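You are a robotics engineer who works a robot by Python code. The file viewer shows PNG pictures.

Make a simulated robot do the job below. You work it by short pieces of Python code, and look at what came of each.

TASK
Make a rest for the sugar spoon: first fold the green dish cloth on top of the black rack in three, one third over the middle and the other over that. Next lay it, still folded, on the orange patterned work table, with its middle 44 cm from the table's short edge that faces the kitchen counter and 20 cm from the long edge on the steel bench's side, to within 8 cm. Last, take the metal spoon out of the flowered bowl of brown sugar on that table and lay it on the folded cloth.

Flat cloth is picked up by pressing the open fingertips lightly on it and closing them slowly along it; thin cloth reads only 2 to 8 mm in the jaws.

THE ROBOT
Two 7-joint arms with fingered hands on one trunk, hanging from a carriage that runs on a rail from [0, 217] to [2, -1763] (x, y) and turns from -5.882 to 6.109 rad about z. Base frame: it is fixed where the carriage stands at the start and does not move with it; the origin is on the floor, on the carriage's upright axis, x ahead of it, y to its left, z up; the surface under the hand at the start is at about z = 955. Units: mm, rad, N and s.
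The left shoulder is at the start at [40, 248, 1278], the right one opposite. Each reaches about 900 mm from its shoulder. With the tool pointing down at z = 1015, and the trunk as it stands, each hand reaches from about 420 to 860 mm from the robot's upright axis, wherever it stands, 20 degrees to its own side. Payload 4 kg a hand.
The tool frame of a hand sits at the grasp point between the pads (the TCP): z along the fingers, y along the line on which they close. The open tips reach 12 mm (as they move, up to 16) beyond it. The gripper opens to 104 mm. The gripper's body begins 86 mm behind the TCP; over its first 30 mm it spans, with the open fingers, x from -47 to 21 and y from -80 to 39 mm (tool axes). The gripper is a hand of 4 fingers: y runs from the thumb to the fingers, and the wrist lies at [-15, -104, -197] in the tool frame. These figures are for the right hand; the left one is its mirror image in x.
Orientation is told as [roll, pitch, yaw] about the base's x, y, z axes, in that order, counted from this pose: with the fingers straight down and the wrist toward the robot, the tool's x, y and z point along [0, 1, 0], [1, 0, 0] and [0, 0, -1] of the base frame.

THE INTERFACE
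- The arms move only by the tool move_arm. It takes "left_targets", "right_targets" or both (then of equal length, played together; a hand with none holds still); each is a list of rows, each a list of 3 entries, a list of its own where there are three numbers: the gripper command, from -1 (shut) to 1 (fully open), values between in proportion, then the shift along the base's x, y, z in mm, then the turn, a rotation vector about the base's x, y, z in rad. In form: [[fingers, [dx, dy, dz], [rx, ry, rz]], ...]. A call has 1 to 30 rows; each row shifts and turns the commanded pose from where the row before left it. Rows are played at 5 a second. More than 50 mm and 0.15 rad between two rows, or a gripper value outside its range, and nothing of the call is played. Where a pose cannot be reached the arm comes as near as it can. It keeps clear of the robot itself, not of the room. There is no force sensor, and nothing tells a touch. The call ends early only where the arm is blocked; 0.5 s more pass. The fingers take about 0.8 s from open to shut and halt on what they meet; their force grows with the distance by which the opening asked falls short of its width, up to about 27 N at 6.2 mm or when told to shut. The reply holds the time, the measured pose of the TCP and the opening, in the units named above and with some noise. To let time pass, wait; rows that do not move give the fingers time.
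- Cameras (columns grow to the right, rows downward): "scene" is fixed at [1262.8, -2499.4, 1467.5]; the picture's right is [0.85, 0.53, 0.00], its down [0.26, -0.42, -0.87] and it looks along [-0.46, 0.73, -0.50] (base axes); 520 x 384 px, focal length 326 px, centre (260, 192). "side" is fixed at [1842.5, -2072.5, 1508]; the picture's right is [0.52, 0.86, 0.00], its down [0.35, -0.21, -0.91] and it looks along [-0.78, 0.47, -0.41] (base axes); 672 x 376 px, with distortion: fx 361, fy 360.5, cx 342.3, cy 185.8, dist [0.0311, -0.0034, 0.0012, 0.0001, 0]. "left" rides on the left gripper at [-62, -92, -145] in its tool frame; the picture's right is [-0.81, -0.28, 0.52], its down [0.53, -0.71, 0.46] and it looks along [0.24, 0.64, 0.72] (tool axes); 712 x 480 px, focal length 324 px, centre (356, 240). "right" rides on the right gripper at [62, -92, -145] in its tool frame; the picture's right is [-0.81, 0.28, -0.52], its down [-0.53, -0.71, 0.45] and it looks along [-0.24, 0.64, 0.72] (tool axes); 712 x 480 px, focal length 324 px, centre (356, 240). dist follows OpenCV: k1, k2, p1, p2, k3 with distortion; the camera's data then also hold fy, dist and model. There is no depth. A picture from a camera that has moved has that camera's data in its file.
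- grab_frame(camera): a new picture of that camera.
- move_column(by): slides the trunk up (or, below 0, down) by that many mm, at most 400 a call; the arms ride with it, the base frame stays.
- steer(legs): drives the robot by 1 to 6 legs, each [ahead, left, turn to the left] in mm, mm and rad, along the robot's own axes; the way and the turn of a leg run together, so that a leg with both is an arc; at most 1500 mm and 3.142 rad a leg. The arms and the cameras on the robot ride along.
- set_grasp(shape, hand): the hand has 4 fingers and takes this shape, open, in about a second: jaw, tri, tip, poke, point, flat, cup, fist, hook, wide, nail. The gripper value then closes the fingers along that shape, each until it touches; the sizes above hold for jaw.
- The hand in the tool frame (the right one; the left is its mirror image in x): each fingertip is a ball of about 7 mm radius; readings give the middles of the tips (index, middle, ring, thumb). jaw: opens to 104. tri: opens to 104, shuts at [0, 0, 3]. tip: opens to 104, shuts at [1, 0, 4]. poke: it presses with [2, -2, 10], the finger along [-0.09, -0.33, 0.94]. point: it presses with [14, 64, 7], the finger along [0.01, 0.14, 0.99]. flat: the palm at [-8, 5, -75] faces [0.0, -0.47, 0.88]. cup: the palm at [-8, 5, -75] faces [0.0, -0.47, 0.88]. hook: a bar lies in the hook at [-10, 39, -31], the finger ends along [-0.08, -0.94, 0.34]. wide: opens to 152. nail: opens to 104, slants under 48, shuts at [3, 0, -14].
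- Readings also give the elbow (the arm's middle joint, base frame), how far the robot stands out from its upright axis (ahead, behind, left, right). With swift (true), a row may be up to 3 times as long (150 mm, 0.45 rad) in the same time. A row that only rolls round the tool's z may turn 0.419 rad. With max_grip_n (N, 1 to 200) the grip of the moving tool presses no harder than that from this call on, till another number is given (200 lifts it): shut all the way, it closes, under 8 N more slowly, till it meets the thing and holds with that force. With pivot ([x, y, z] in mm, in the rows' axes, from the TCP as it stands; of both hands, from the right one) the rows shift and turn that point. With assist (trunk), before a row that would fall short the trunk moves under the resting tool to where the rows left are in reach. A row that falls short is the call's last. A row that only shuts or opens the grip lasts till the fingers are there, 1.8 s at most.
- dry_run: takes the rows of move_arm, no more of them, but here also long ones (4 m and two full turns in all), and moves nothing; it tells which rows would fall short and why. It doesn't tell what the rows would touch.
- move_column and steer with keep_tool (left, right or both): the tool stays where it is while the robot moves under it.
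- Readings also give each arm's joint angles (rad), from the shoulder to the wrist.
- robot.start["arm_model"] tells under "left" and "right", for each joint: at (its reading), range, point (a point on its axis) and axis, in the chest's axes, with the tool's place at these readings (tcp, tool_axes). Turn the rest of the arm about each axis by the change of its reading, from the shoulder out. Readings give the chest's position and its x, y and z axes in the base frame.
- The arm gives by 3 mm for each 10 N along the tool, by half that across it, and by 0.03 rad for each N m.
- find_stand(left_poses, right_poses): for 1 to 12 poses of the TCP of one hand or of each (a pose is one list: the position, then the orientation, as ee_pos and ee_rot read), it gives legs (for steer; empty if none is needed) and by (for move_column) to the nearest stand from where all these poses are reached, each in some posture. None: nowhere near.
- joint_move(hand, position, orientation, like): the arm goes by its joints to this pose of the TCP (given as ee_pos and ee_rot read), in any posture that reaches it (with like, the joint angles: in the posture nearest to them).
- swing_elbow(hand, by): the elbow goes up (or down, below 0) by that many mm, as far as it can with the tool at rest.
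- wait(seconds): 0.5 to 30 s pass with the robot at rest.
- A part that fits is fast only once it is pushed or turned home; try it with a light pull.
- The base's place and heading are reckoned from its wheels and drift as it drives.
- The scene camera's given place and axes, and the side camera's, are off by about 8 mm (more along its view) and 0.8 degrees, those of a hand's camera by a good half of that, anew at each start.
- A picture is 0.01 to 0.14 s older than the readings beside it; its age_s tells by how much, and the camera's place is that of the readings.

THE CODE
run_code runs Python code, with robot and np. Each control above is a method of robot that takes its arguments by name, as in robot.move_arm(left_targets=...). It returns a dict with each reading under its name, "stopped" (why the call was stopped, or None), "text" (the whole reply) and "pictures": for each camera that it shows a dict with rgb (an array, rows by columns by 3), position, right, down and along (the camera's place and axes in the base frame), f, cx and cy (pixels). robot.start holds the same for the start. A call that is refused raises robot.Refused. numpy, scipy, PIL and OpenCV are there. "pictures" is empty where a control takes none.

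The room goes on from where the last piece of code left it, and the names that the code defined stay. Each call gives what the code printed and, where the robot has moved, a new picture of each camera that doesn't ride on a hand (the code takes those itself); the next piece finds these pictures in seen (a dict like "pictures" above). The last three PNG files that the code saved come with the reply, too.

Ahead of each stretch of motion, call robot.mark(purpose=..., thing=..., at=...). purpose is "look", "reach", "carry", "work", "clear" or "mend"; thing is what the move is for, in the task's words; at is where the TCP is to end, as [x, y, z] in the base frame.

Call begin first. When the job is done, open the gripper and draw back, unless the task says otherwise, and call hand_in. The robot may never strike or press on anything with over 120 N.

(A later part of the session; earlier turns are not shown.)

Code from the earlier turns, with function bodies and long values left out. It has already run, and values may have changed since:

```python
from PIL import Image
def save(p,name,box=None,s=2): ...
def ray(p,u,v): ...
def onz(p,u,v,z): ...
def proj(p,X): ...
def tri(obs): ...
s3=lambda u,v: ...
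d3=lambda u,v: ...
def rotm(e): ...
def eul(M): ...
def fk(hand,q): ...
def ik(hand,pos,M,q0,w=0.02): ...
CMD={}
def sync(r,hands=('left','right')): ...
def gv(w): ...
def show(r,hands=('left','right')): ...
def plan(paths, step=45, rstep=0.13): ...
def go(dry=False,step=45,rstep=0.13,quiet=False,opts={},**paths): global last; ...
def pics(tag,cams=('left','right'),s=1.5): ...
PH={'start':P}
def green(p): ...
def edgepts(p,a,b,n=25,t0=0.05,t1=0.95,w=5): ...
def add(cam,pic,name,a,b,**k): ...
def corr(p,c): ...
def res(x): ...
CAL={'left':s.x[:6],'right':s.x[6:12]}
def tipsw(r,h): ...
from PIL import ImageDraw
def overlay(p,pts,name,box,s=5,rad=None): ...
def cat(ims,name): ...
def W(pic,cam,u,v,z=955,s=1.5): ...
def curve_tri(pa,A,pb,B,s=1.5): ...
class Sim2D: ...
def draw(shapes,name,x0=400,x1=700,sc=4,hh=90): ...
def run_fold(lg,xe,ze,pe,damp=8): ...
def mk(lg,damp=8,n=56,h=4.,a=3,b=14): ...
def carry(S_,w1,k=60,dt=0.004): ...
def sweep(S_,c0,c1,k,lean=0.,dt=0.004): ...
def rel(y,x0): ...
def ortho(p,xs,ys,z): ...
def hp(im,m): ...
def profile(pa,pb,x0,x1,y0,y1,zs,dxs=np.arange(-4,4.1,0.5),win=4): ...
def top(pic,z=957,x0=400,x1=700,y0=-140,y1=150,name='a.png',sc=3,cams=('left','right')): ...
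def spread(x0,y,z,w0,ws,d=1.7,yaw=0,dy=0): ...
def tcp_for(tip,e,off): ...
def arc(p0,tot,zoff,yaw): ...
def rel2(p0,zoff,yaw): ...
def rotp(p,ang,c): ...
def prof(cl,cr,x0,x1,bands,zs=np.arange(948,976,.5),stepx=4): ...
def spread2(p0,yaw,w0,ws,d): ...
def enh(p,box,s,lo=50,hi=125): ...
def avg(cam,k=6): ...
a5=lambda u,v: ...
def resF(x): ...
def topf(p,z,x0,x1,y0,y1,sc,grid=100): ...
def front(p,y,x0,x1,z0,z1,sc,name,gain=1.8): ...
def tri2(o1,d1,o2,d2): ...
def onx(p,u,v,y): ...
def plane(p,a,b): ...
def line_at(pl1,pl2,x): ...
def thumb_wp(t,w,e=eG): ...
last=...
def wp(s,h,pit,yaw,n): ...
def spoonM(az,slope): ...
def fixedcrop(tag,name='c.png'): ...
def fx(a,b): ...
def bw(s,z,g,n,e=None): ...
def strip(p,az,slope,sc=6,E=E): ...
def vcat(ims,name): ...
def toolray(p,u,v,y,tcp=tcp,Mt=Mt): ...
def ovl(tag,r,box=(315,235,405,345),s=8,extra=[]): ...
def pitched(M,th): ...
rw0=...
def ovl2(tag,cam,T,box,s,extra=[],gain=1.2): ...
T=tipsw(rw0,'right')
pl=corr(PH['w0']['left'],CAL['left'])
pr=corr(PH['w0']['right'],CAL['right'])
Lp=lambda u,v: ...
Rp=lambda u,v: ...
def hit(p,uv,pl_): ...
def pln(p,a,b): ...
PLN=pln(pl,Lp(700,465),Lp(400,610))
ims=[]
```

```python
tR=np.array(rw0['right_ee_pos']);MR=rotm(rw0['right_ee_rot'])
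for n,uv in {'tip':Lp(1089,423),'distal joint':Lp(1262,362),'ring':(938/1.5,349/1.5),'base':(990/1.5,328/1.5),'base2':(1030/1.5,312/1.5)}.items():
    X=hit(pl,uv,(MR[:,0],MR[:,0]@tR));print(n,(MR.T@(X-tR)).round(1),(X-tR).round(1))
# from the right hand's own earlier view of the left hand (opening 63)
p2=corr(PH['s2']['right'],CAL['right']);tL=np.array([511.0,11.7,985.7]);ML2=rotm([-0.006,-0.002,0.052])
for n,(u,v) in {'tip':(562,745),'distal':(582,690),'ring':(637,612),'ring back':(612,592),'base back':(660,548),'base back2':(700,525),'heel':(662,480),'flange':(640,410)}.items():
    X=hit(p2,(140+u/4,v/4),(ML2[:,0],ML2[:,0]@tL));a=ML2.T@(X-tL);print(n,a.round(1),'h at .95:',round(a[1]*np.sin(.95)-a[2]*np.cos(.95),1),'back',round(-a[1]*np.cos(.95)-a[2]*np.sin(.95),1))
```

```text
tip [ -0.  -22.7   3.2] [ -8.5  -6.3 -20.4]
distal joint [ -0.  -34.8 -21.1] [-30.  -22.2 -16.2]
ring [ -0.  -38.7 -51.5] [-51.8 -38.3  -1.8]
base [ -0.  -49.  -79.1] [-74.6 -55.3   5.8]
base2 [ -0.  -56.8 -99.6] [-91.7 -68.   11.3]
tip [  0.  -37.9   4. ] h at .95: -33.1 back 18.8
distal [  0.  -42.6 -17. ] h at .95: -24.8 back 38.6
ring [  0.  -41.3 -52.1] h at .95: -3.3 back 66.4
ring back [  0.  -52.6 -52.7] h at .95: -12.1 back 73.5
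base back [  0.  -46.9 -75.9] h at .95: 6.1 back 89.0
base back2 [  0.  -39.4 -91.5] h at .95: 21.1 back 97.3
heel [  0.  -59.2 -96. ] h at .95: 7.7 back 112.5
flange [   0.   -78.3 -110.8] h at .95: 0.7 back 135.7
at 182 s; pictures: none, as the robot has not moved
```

```python
eE=[0,-0.97,0.71];ME=rotm(eE);HP=np.array([467.5,-1559,810.3])
TE=HP-3*ME[:,2]+0.7*ME[:,0]
robot.mark(purpose='reach',thing='metal spoon',at=[float(v) for v in TE.round(0)])
ax=np.array([np.cos(.71),np.sin(.71),-0.26]);off=np.array([0,1.0,-1.0])
R=[(TE-42*ax+off+[0,0,3],eE,gv(30),2),(TE+off,None,gv(26),3)]
d=go(dry=True,right=R)
if 'every row is in reach' in d['text']:
    r=go(right=R,opts={'max_grip_n':12}); rw1=r
    pics('w1'); T=tipsw(r,'right'); print(T,TE)
    tR=np.array(r['right_ee_pos']);MR=rotm(r['right_ee_rot'])
    line=[tR+MR@[0,0,3]+s*np.array([np.cos(.72),np.sin(.72),-0.25]) for s in (-25,-12,0,12,25,37)]
    ovl2('w1','left',T,(400,190,580,330),7,extra=line,gain=1.0).save('a.png')
    ovl2('w1','right',T,(260,220,420,380),6,extra=line,gain=1.0).save('b.png')
```

```text
5 rows: every row is in reach
right fingertips at the last pose, as now bent (base frame): [[473.0, -1545.0, 828.0], [485.0, -1558.0, 829.0], [493.0, -1573.0, 831.0], [456.0, -1567.0, 790.0]]
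t 183.3 stopped None base [-2.2, -1761.5, 0.001] chest [2.6, -1760.2, 1239.9]
right [465.0, -1560.3, 811.7] [-0.001, -0.97, 0.712] w 27.4 cmd [  465.2 -1559.1   811. ] elbow [158.9, -2021.5, 937.5] 
   tips [[5.8, 20.5, 4.2], [-11.2, 20.8, 3.9], [-27.9, 19.5, 0.2], [0.2, -21.3, 2.4]] q [0.344, 0.131, -1.262, 1.367, 1.464, 0.515, -1.052]
[[  472.6 -1546.1   826.2]
 [  483.7 -1559.    826.7]
 [  491.7 -1574.1   827.7]
 [  457.3 -1566.7   792.8]] [  465.2 -1560.1   812. ]
at 184 s; pictures: scene, side, right.png, a.png, b.png
```

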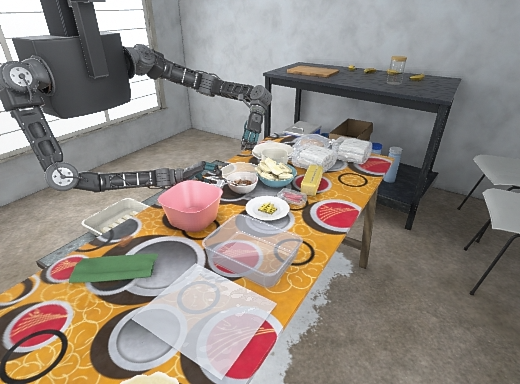

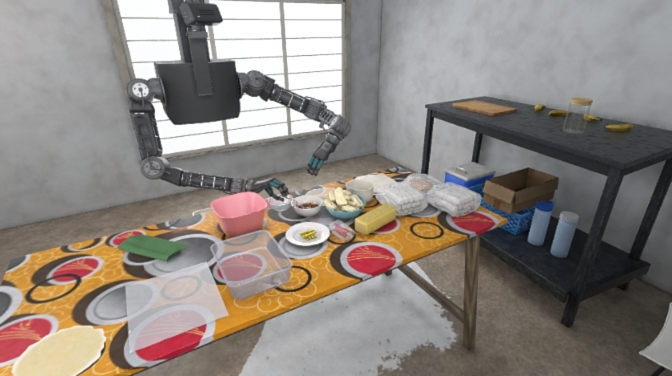

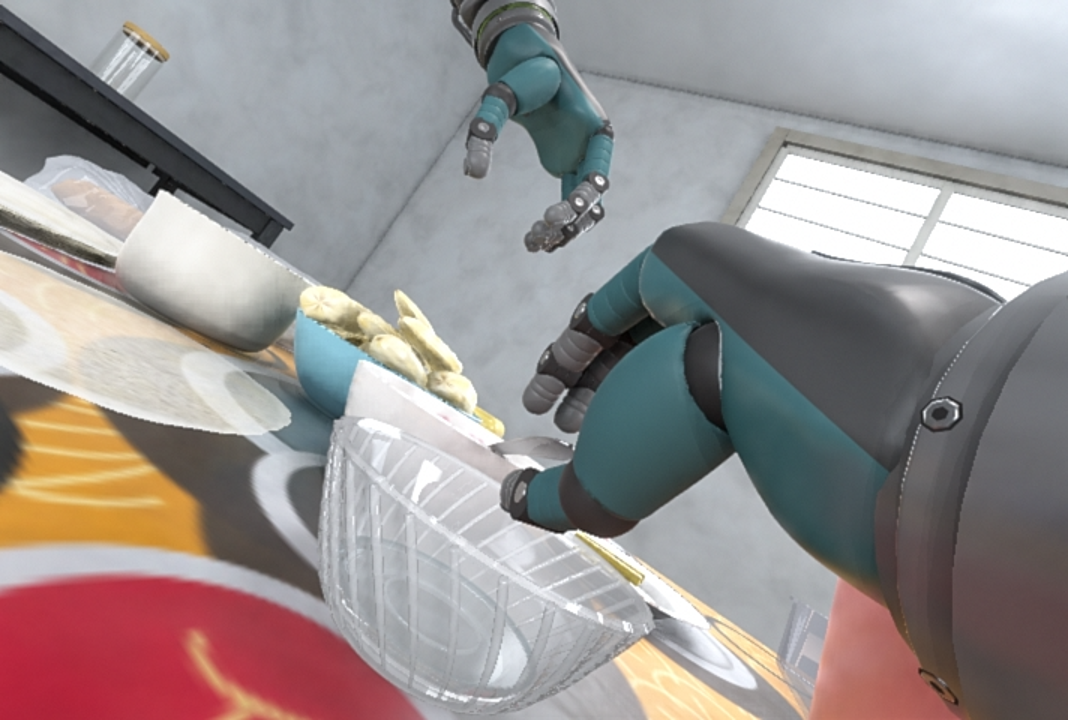

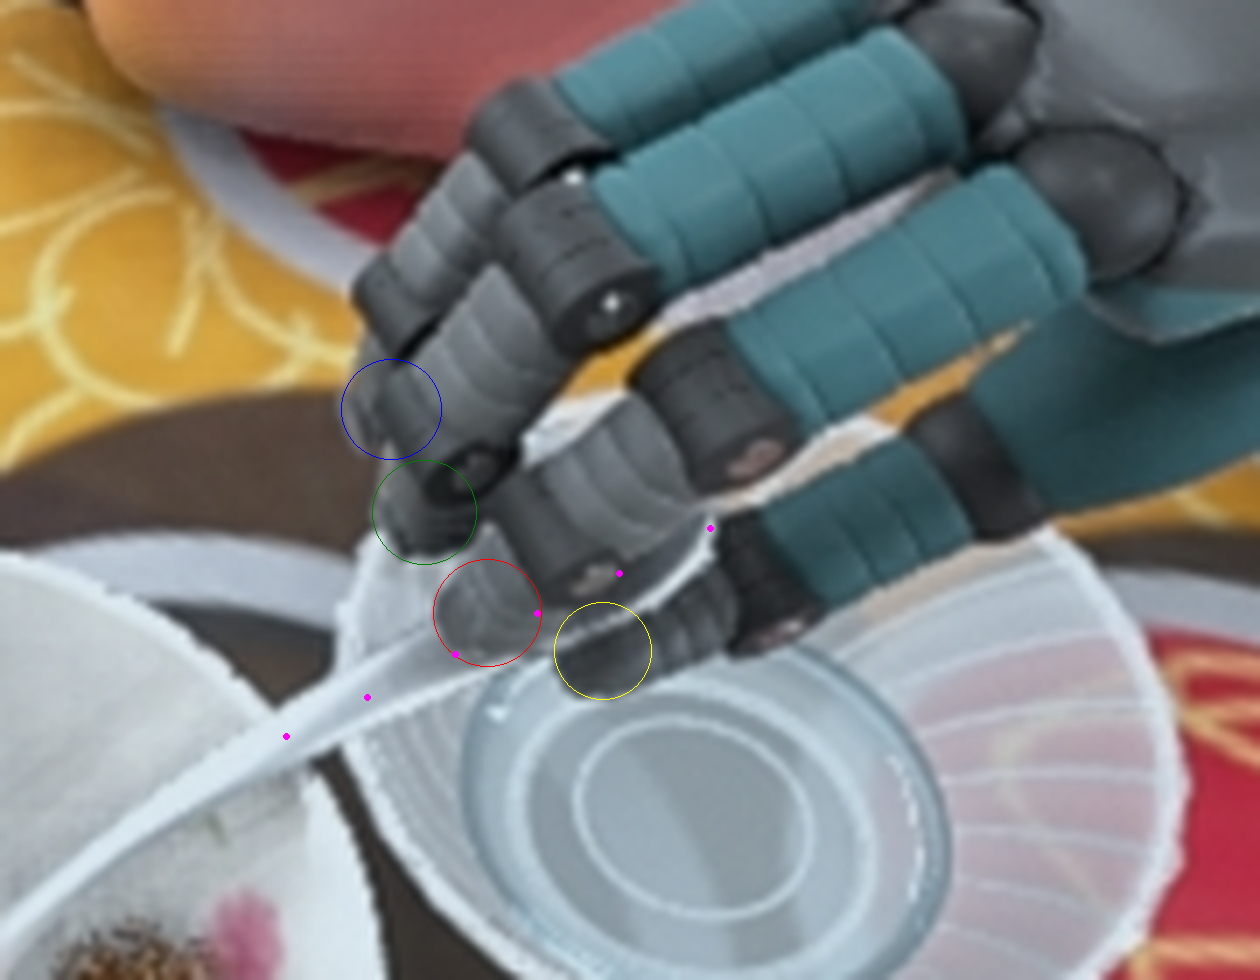

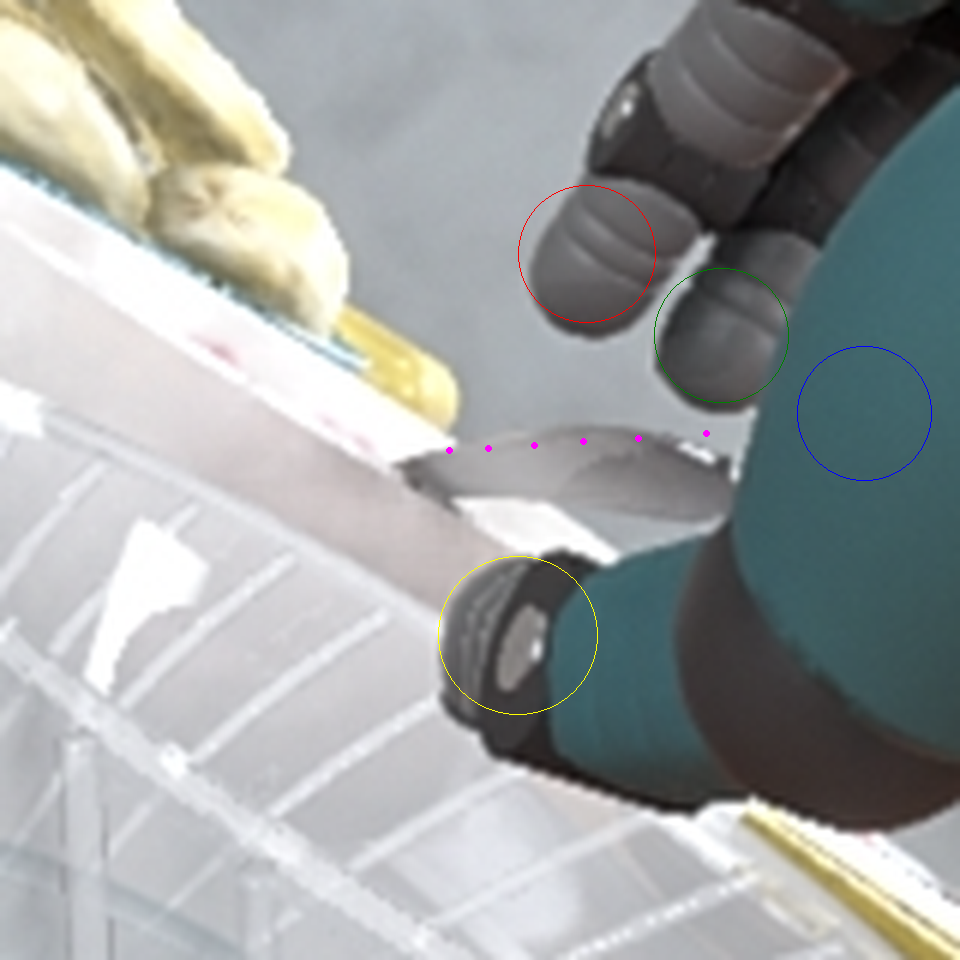

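```python
p=CMD['right']['p']+[0,0,-1]
r=go(right=[(p,None,gv(8),3),(None,None,-1,1),(None,None,-1,1)],opts={'max_grip_n':12}); rw2=r
pics('w2'); T=tipsw(r,'right'); print(T)
ovl2('w2','left',T,(340,190,580,370),5,gain=1.0).save('a.png')
ovl2('w2','right',T,(260,220,420,380),6,gain=1.0).save('b.png')
print(robot.dry_run(right_targets=[[-1,[0,0,0],[0,0,0]]])['text'])
```

```text
t 186.8 stopped None base [-2.2, -1761.5, 0.001] chest [2.7, -1760.2, 1239.9]
right [465.3, -1559.5, 810.5] [0.001, -0.971, 0.711] w 0.9 cmd [  465.2 -1559.1   810. ] elbow [161.7, -2021.9, 938.0] 
   tips [[5.8, 6.9, 3.6], [-10.6, 6.4, 2.8], [-28.2, 2.2, -0.1], [0.0, -5.2, 1.7]] q [0.346, 0.133, -1.262, 1.363, 1.459, 0.517, -1.045]
[[  466.7 -1550.6   814.2]
 [  476.7 -1563.7   814.2]
 [  484.6 -1580.1   812.4]
 [  464.1 -1560.5   805.2]]
every row is in reach
right fingertips at the last pose, as now bent (base frame): [[465.0, -1550.0, 813.0], [476.0, -1565.0, 813.0], [484.0, -1581.0, 812.0], [464.0, -1561.0, 805.0]]
at 190 s; pictures: scene, side, right.png, a.png, b.png
```

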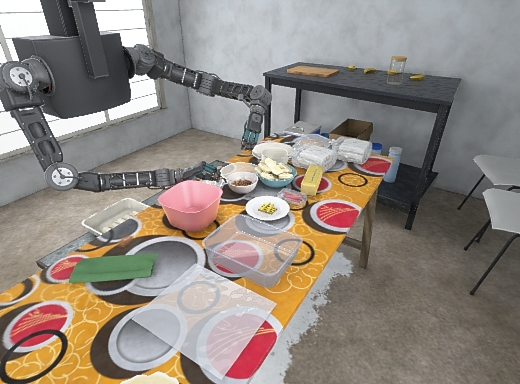

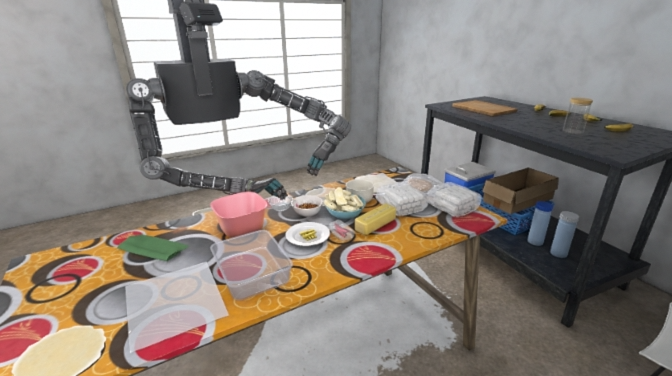

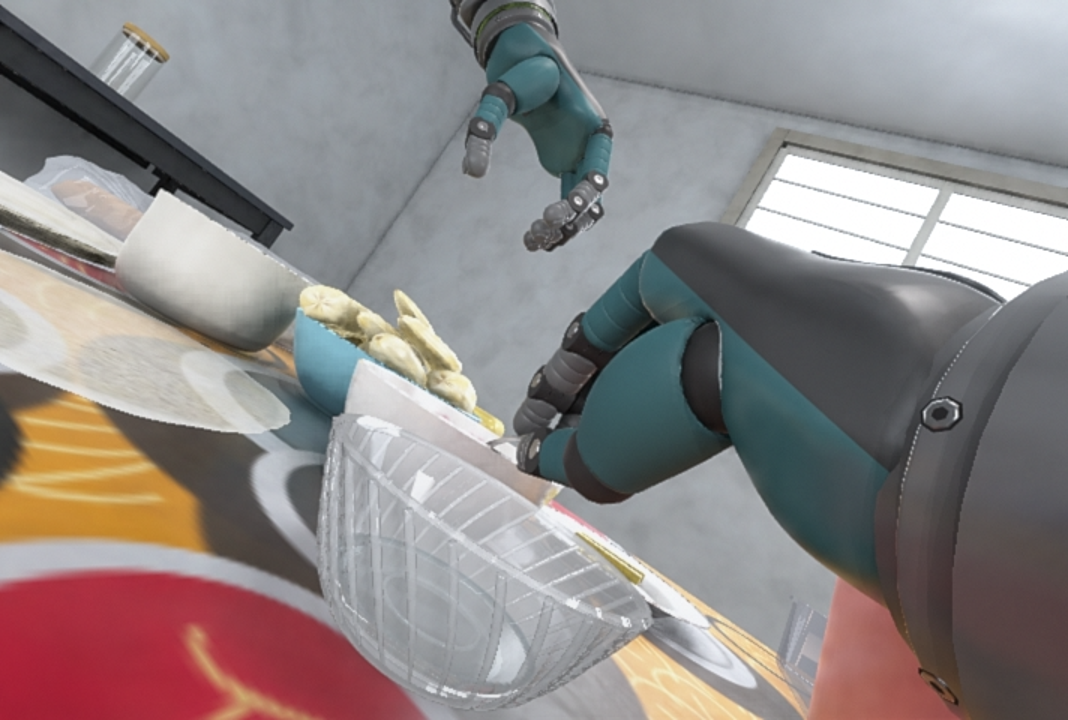

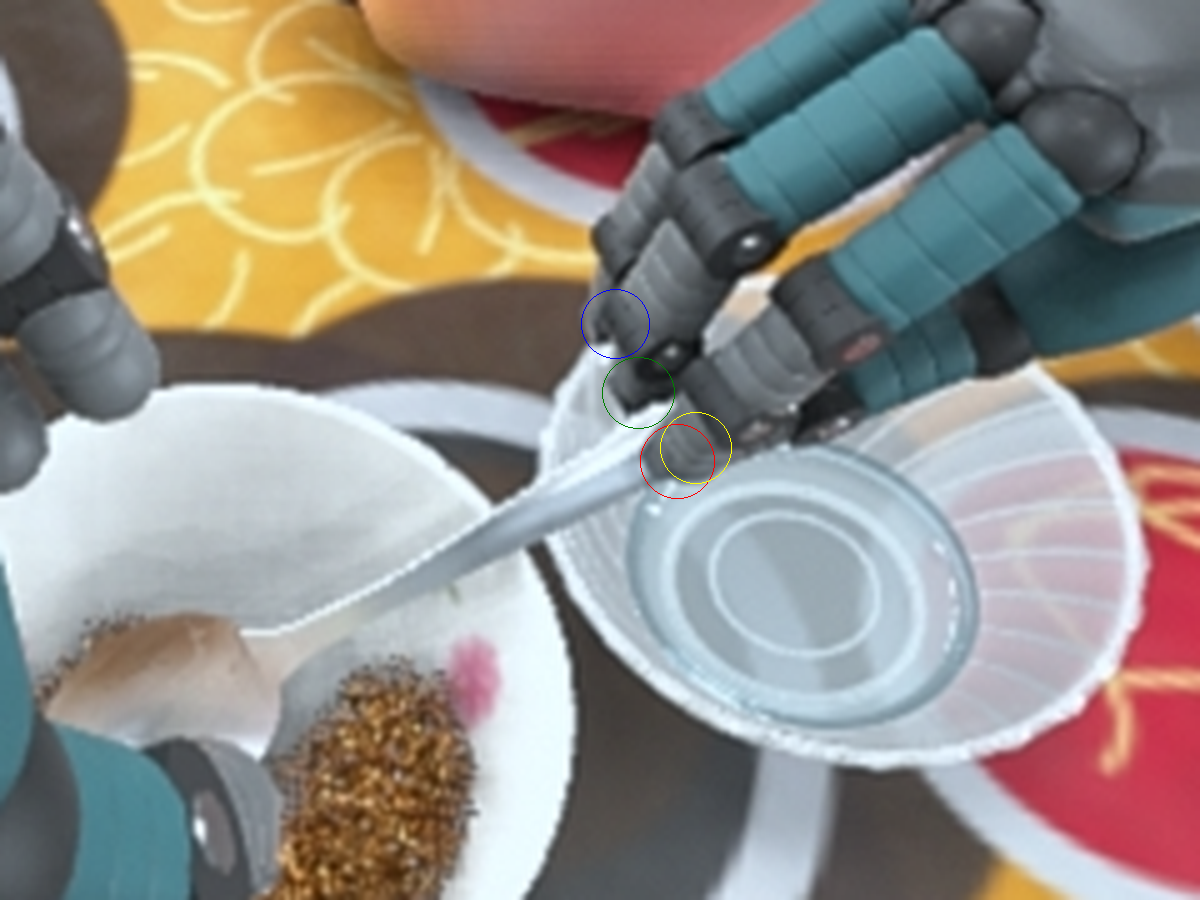

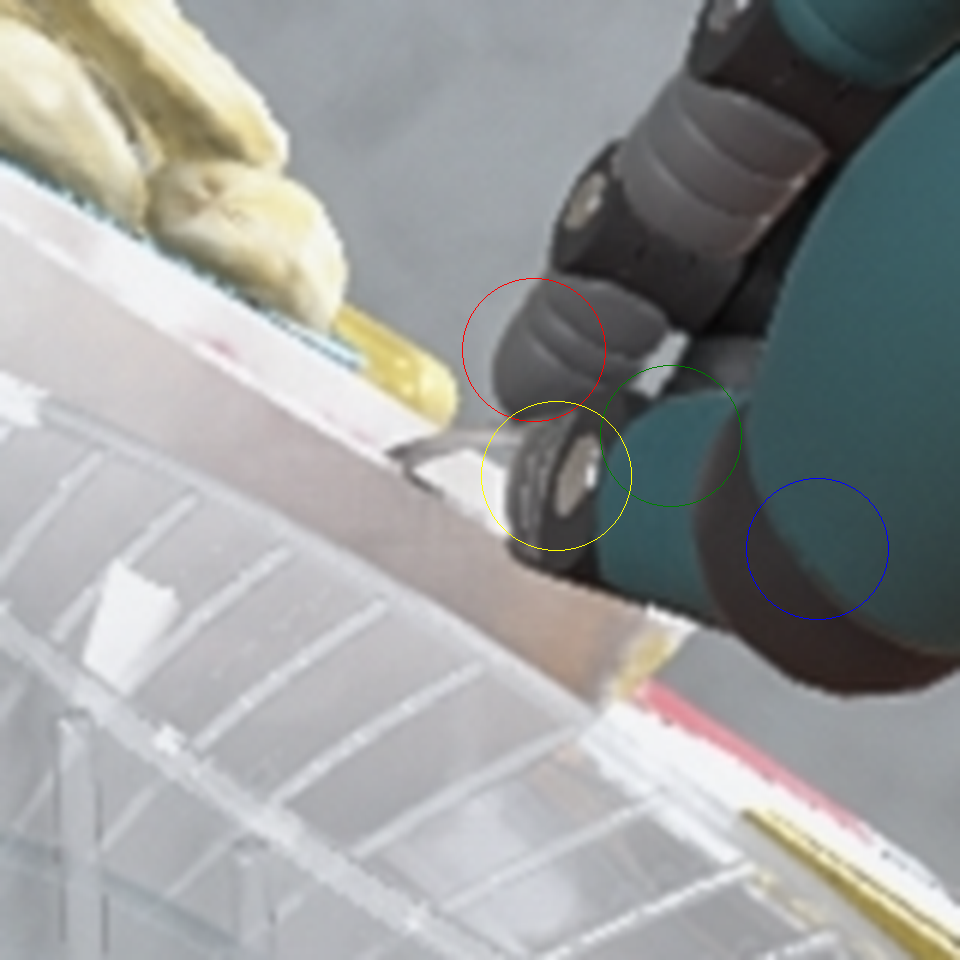

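```python
robot.mark(purpose='carry',thing='metal spoon',at=[462,-1562,875])
p=CMD['right']['p'].copy()
r=go(right=[(p+[0,0,8],None,-1,1),(p+[0,0,30],None,-1,2),(p+[-3,-3,65],None,-1,2)],opts={'max_grip_n':12}); rw3=r
pics('w3'); T=tipsw(r,'right'); print(T)
for c in ('scene','side'): PH['w3'][c]=robot.grab_frame(camera=c)['pictures'][c]
cat([Image.fromarray(PH['w3']['scene']['rgb']).crop((190,135,270,200)).resize((800,650),Image.BICUBIC),Image.fromarray(PH['w3']['side']['rgb']).crop((252,157,332,222)).resize((800,650),Image.BICUBIC)],'c.png')
```

```text
t 192.7 stopped None base [-2.2, -1761.5, 0.001] chest [2.7, -1760.1, 1240.2]
right [459.5, -1564.1, 875.5] [0.0, -0.97, 0.711] w 0.0 cmd [  462.2 -1562.1   875. ] elbow [142.9, -2031.1, 929.3] 
   tips [[5.0, 6.8, 3.0], [-11.5, 5.2, 2.7], [-28.2, 2.2, -0.1], [-0.2, -2.3, 1.7]] q [0.278, 0.162, -1.15, 1.599, 1.775, 0.424, -1.466]
[[  461.  -1556.2   879.4]
 [  470.9 -1569.4   878.3]
 [  478.8 -1584.7   877.4]
 [  459.7 -1564.2   872.6]]
at 193 s; pictures: scene, side, left.png, right.png, c.png
```

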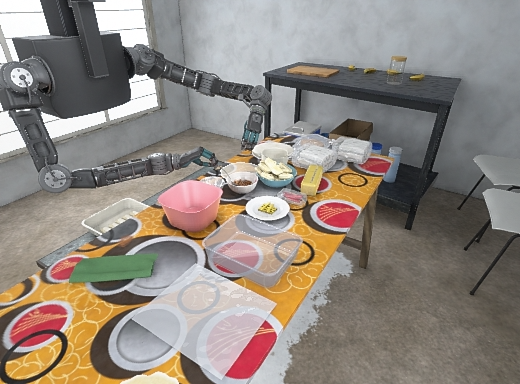

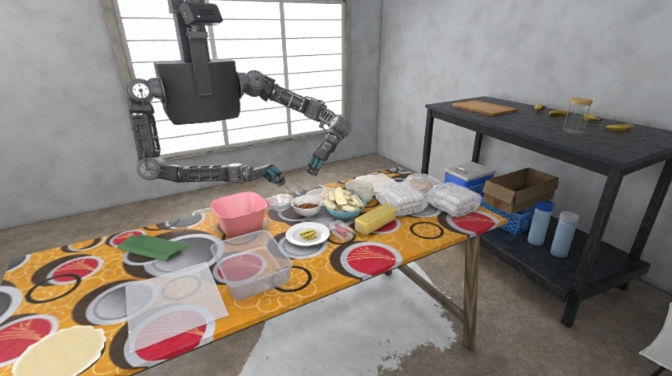

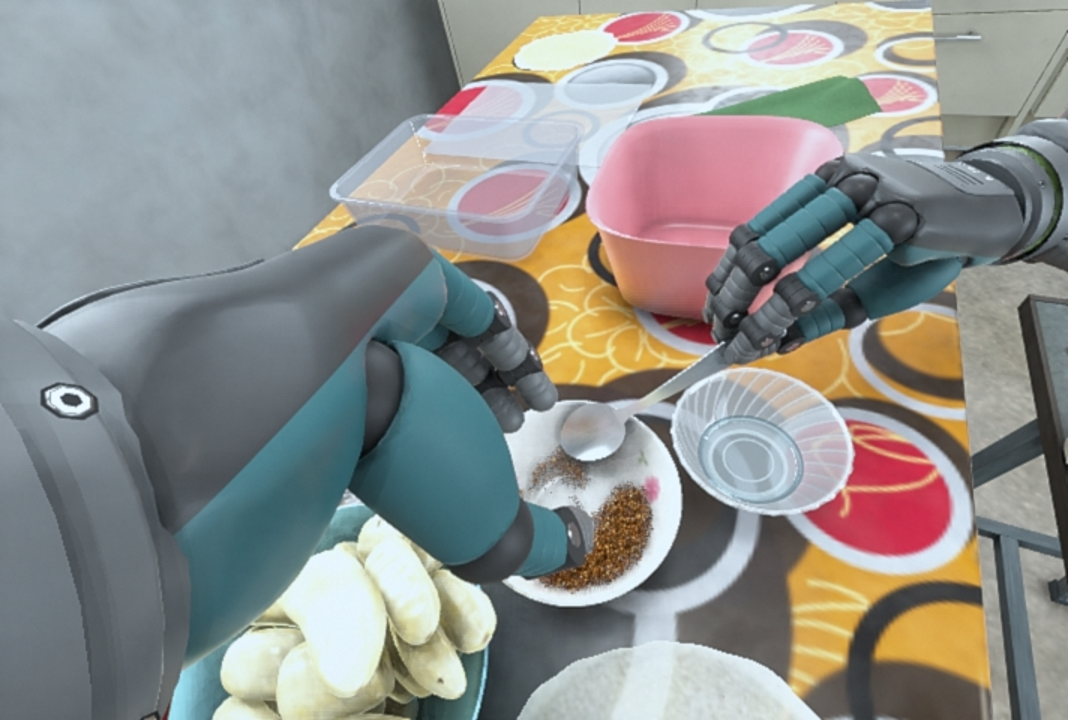

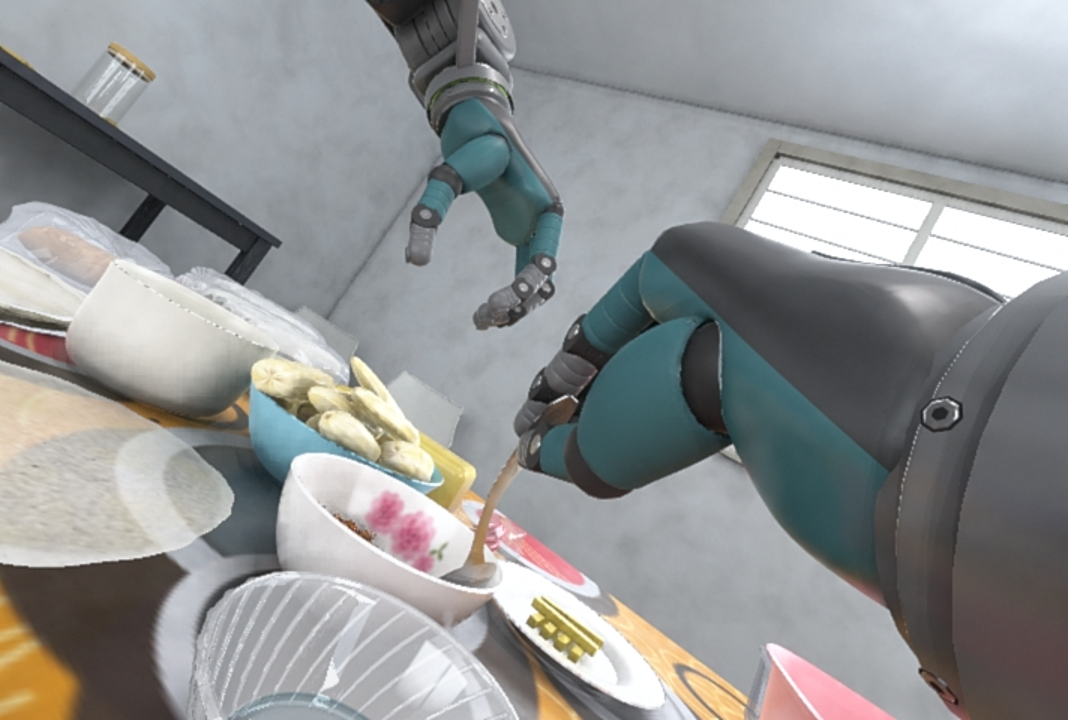

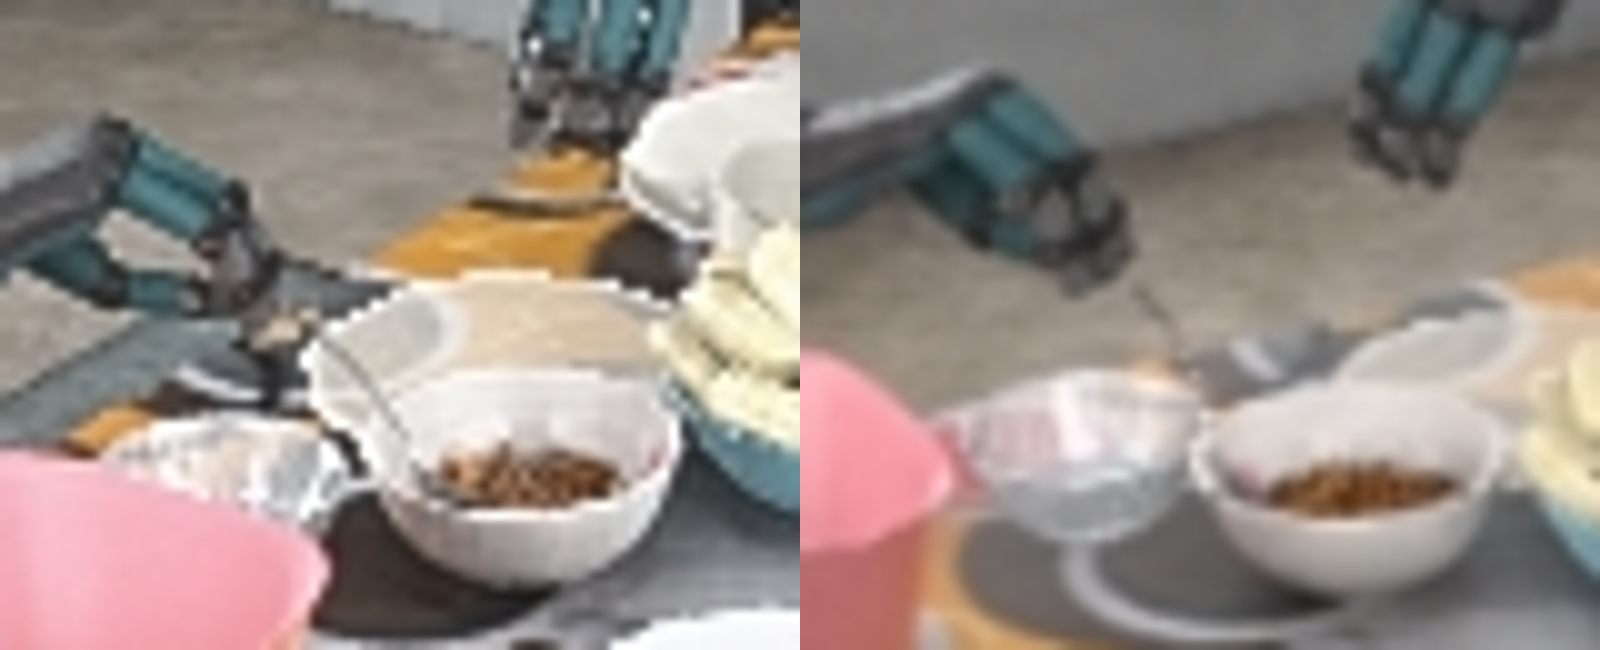

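```python
T=tipsw(rw3,'right')
ovl2('w3','left',T,(350,190,560,330),6,gain=1.0).save('a.png')
ovl2('w3','right',T,(260,230,420,420),5,gain=1.1).save('b.png')
g=robot.grab_frame(camera='right')['pictures']['right'];PH['w3b']={'right':g}
print(np.abs(g['rgb'][230:420,260:420].astype(float)-PH['w3']['right']['rgb'][230:420,260:420]).mean())
ovl2('w3b','right',T,(260,230,420,420),5,gain=1.1).save('c.png')
```

```text
8.639813596491228
at 193 s; pictures: a.png, b.png, c.png
```

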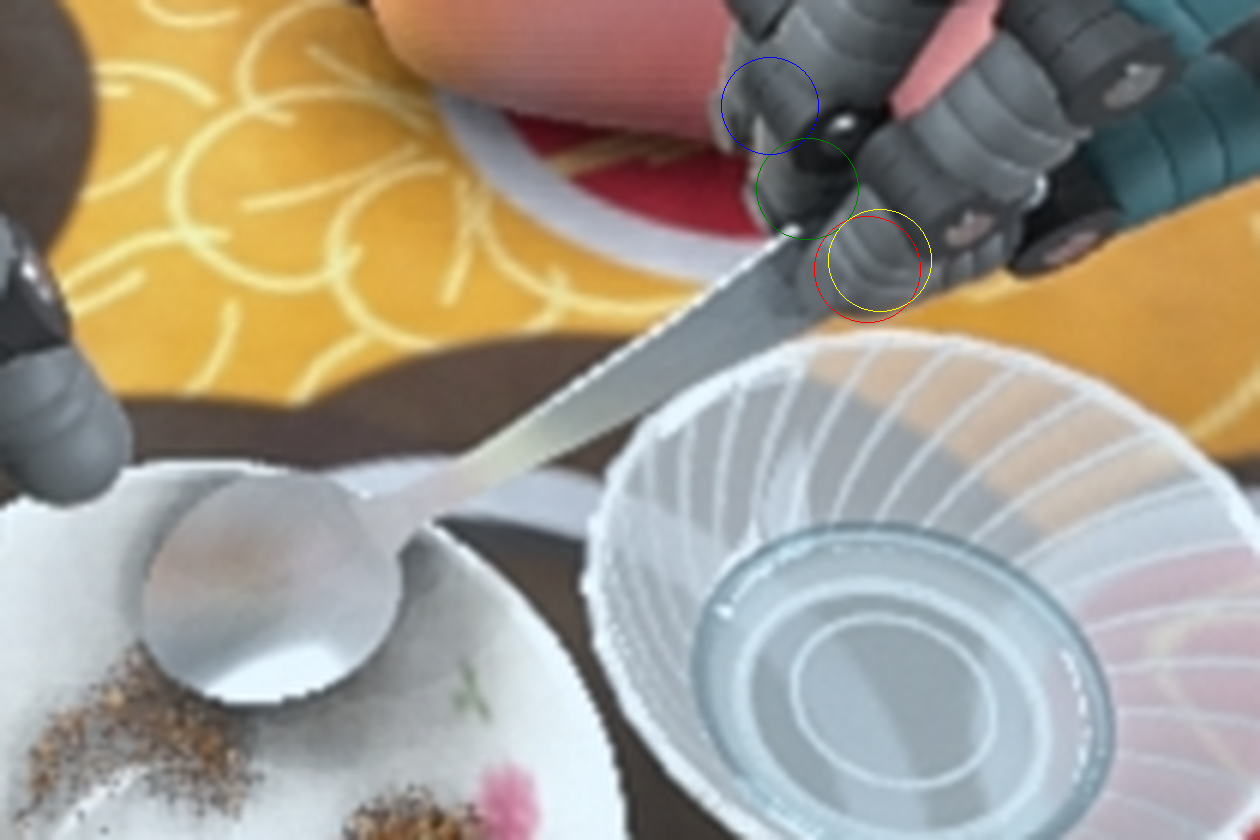

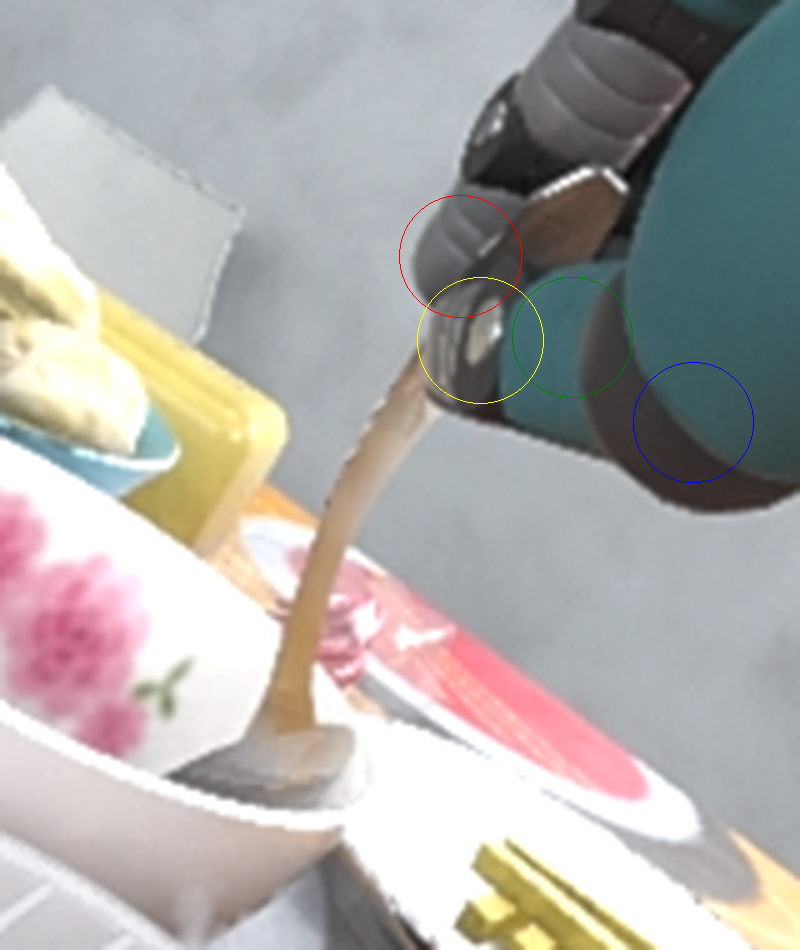

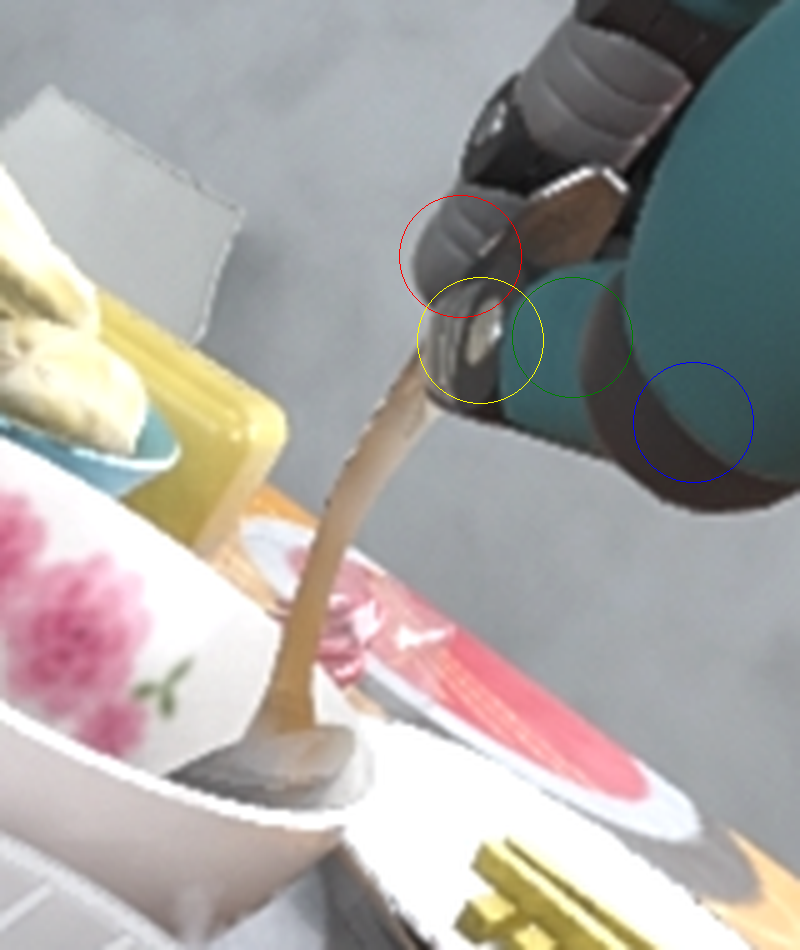

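```python
pl=corr(PH['w3']['left'],CAL['left']);pr=corr(PH['w3']['right'],CAL['right'])
tR=np.array(rw3['right_ee_pos']);MR=rotm(rw3['right_ee_rot'])
N,e=tri([(pl,350+385/6,190+515/6),(pr,260+290/5-1.5,230+725/5-3)]);print('neck',N,e,MR.T@(N-tR),np.linalg.norm(N-tR))
En,e=tri([(pl,350+1040/6,190+185/6),(pr,260+605/5-2,230+172/5-4)]);print('end',En,e,MR.T@(En-tR))
o,d=ray(pl,350+145/6,190+625/6)
for z in (755,765,775,785):
    X=o+d*(z-o[2])/d[2];print(z,X.round(0),'to neck',np.linalg.norm(X-N).round(0),'to end',np.linalg.norm(X-En).round(0),'r in bowl',np.linalg.norm(X[:2]-[540,-1485]).round(0))
print('neck r',np.linalg.norm(N[:2]-[540,-1485]))
```

```text
neck [  524.1 -1542.6   809.4] [0.1, 0.1] [-25.9 -18.9  89.3] 94.91880658318644
end [  444.6 -1567.6   893.6] [3.1, 3.1] [  7.1   7.2 -21.5]
755 [  572. -1536.   755.] to neck 73.0 to end 191.0 r in bowl 61.0
765 [  569. -1532.   765.] to neck 64.0 to end 182.0 r in bowl 55.0
775 [  566. -1527.   775.] to neck 56.0 to end 174.0 r in bowl 49.0
785 [  562. -1522.   785.] to neck 50.0 to end 167.0 r in bowl 43.0
neck r 59.72006743780394
at 193 s; pictures: none, as the robot has not moved
```

```python
r=go(right=[([458,-1563,905],None,-1,1),([452,-1566,945],None,-1,2)],opts={'max_grip_n':12}); rw4=r
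pics('w4'); T=tipsw(r,'right')
cat([ovl2('w3','right',tipsw(rw3,'right'),(260,230,420,440),4,gain=1.1),ovl2('w4','right',T,(260,230,420,440),4,gain=1.1)],'b.png')
```

```text
t 194.4 stopped None base [-2.2, -1761.5, 0.001] chest [2.8, -1760.2, 1240.2]
right [451.3, -1566.4, 945.8] [0.0, -0.97, 0.711] w 0.0 cmd [  452. -1566.   945.] elbow [161.9, -2051.0, 937.3] 
   tips [[7.3, 6.1, 3.8], [-10.9, 4.1, 3.3], [-28.2, 2.2, -0.1], [-0.2, -2.3, 1.7]] q [0.34, 0.215, -1.176, 1.819, 2.182, 0.527, -1.836]
at 194 s; pictures: scene, side, left.png, right.png, b.png
```

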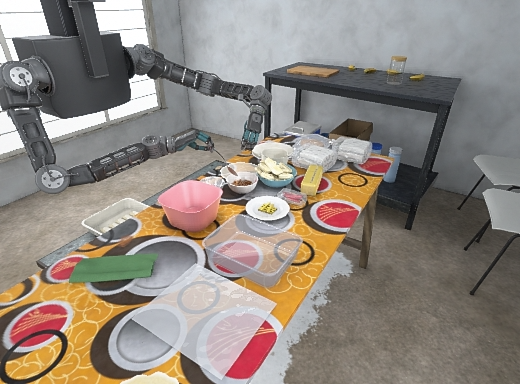

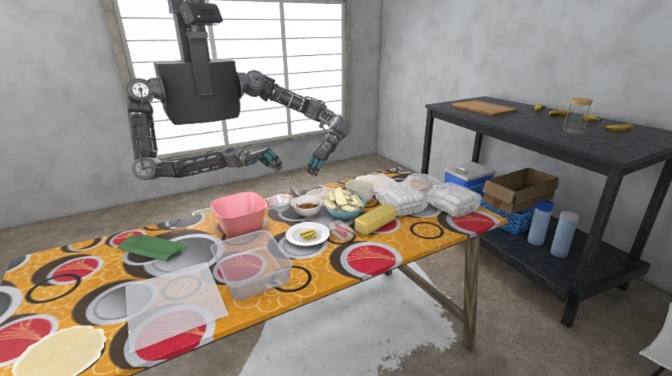

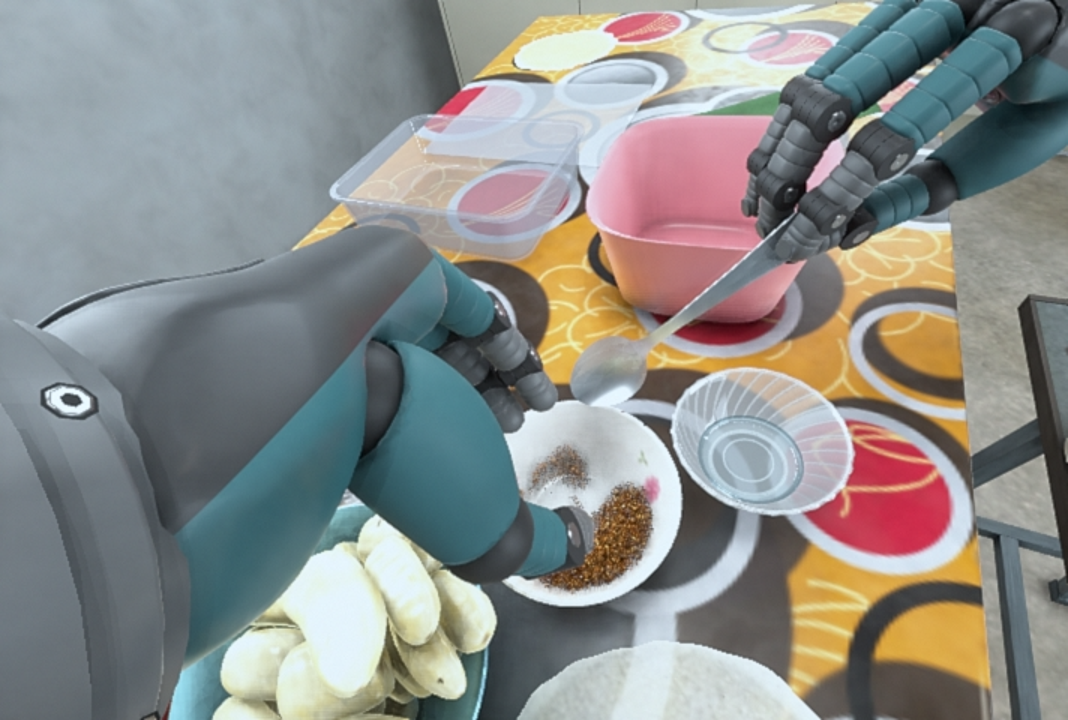

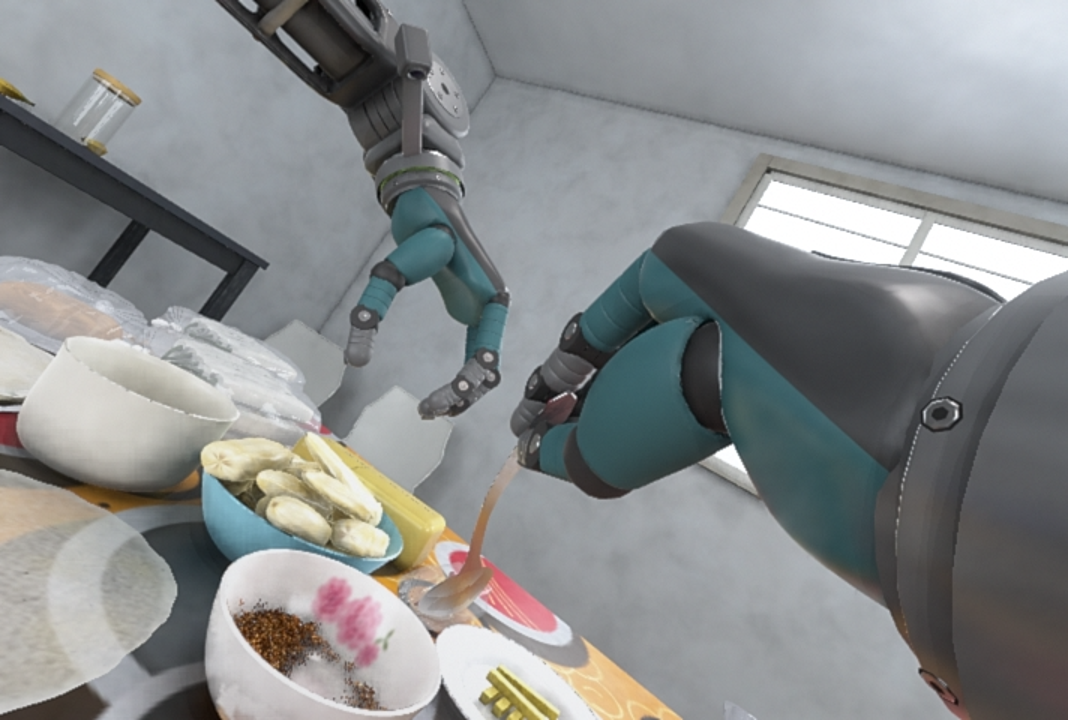

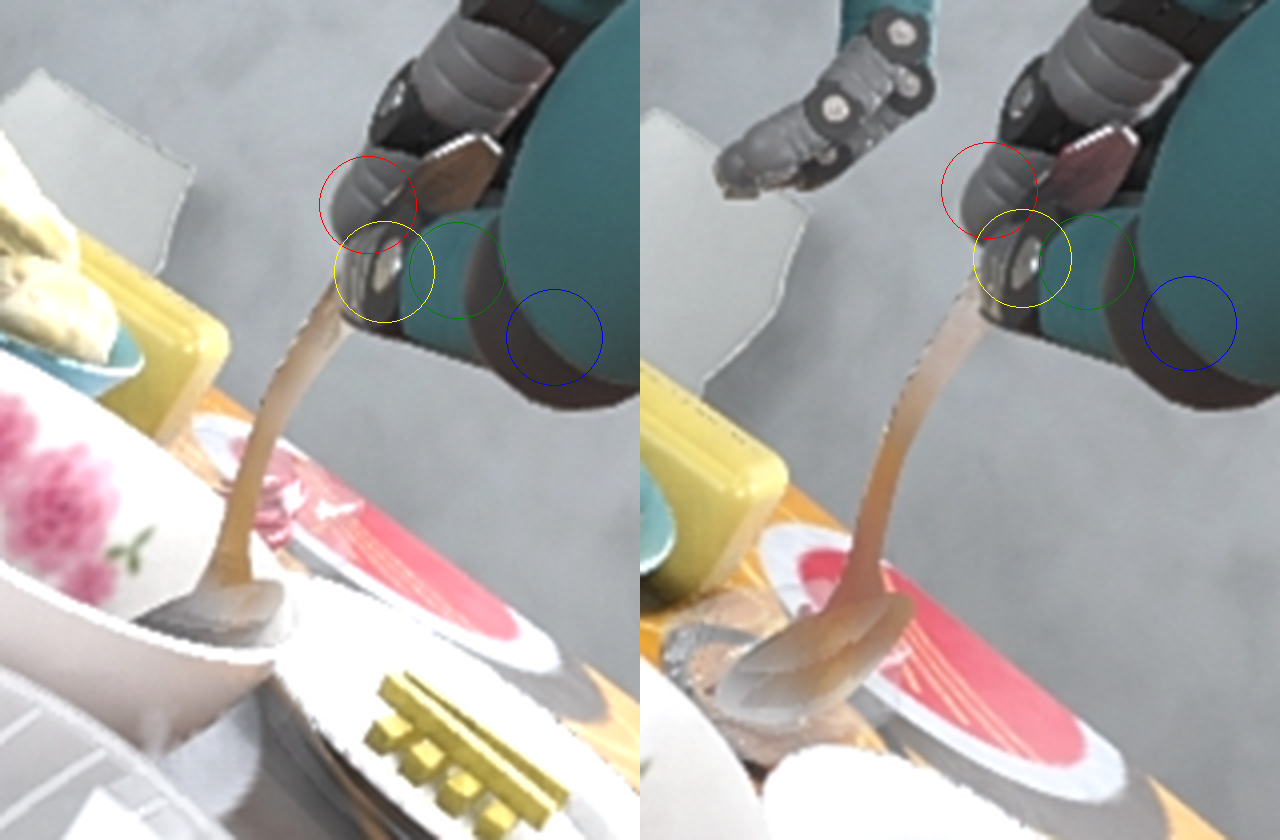

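```python
pl=corr(PH['w4']['left'],CAL['left']);pr=corr(PH['w4']['right'],CAL['right'])
tR=np.array(rw4['right_ee_pos']);MR=rotm(rw4['right_ee_rot'])
N,e=tri([(pl,645/1.5,343/1.5),(pr,260+(862-640)/4-1.5,230+580/4-3)]);print('neck',N,e,MR.T@(N-tR))
H,e=tri([(pl,573/1.5,393/1.5),(pr,260+(735-640)/4-1.5,230+712/4-2.5)]);print('tip',H,e,MR.T@(H-tR),H-tR,np.linalg.norm(H-N))
Ht=MR.T@(H-tR)
eP=[0,-0.97,0.9]
TIP=np.array([562,-2041,755.])
TD=TIP-rotm(eP)@Ht;print('touchdown TCP',TD)
robot.mark(purpose='carry',thing='metal spoon',at=[float(v) for v in TD.round(0)])
R=[([448,-1600,990],[0,-0.97,0.72],-1,2),([448,-1700,1003],[0,-0.97,0.75],-1,3),([455,-1940,1003],[0,-0.97,0.84],-1,6),([TD[0],-2050,965],[0,-0.97,0.89],-1,3),(TD+[0,0,28],eP,-1,3)]
d=go(dry=True,right=R)
ch=np.array(last['chest position']);q=np.array(last['right_joint angles'])
for w in R+[([437,-2130,782],[0,-0.85,0.9])]:
    q,e1,e2,pts=ik('right',np.array(w[0])-ch,rotm(w[1]),q);print(q.round(2),round(e1,1),[(p+ch).round(0) for p in pts[3:6]],'tip',(np.array(w[0])+rotm(w[1])@Ht).round(0))
```

```text
neck [  510.5 -1547.7   878.9] [1.2, 1.2] [-24.4 -22.9  84.9]
tip [  549.1 -1527.9   833.1] [5.7, 5.7] [-34.6 -36.8 145.6] [  97.8   38.5 -112.7] 63.087212666906325
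touchdown TCP [  473.2 -2097.2   867.7]
17 rows: every row is in reach
right fingertips at the last pose, as now bent (base frame): [[472.0, -2089.0, 899.0], [485.0, -2101.0, 898.0], [496.0, -2115.0, 898.0], [473.0, -2098.0, 892.0]]
[ 0.4  0.3 -1.2  2.   2.4  0.6 -1.9] 0.0 [array([  182., -2088.,   956.]), array([  228., -1981.,   958.]), array([  291., -1757.,  1015.])] tip [  545. -1561.   877.]
[ 0.4  0.7 -1.1  2.2  2.5  0.5 -1.9] 0.0 [array([  159., -2185.,   992.]), array([  216., -2084.,   987.]), array([  296., -1862.,  1028.])] tip [  544. -1658.   890.]
[-0.4  1.  -0.1  2.2  2.7 -0.3 -1.8] 0.0 [array([    6., -2278.,  1060.]), array([  114., -2239.,  1036.]), array([  318., -2115.,  1028.])] tip [  547. -1889.   890.]
[-0.4  1.   0.1  1.9  2.8 -0.7 -1.9] 0.0 [array([    3., -2280.,  1064.]), array([  114., -2281.,  1028.]), array([  345., -2232.,   990.])] tip [  563. -1995.   852.]
[-0.3  0.9 -0.   1.6  2.8 -0.9 -2. ] 0.0 [array([   15., -2263.,  1039.]), array([  118., -2285.,   989.]), array([  347., -2280.,   921.])] tip [  562. -2041.   783.]
[-0.2  0.8 -0.1  1.3  2.7 -1.1 -2.1] 0.0 [array([   20., -2246.,  1018.]), array([  105., -2281.,   948.]), array([  314., -2309.,   834.])] tip [  517. -2085.   658.]
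at 194 s; pictures: scene, side
```

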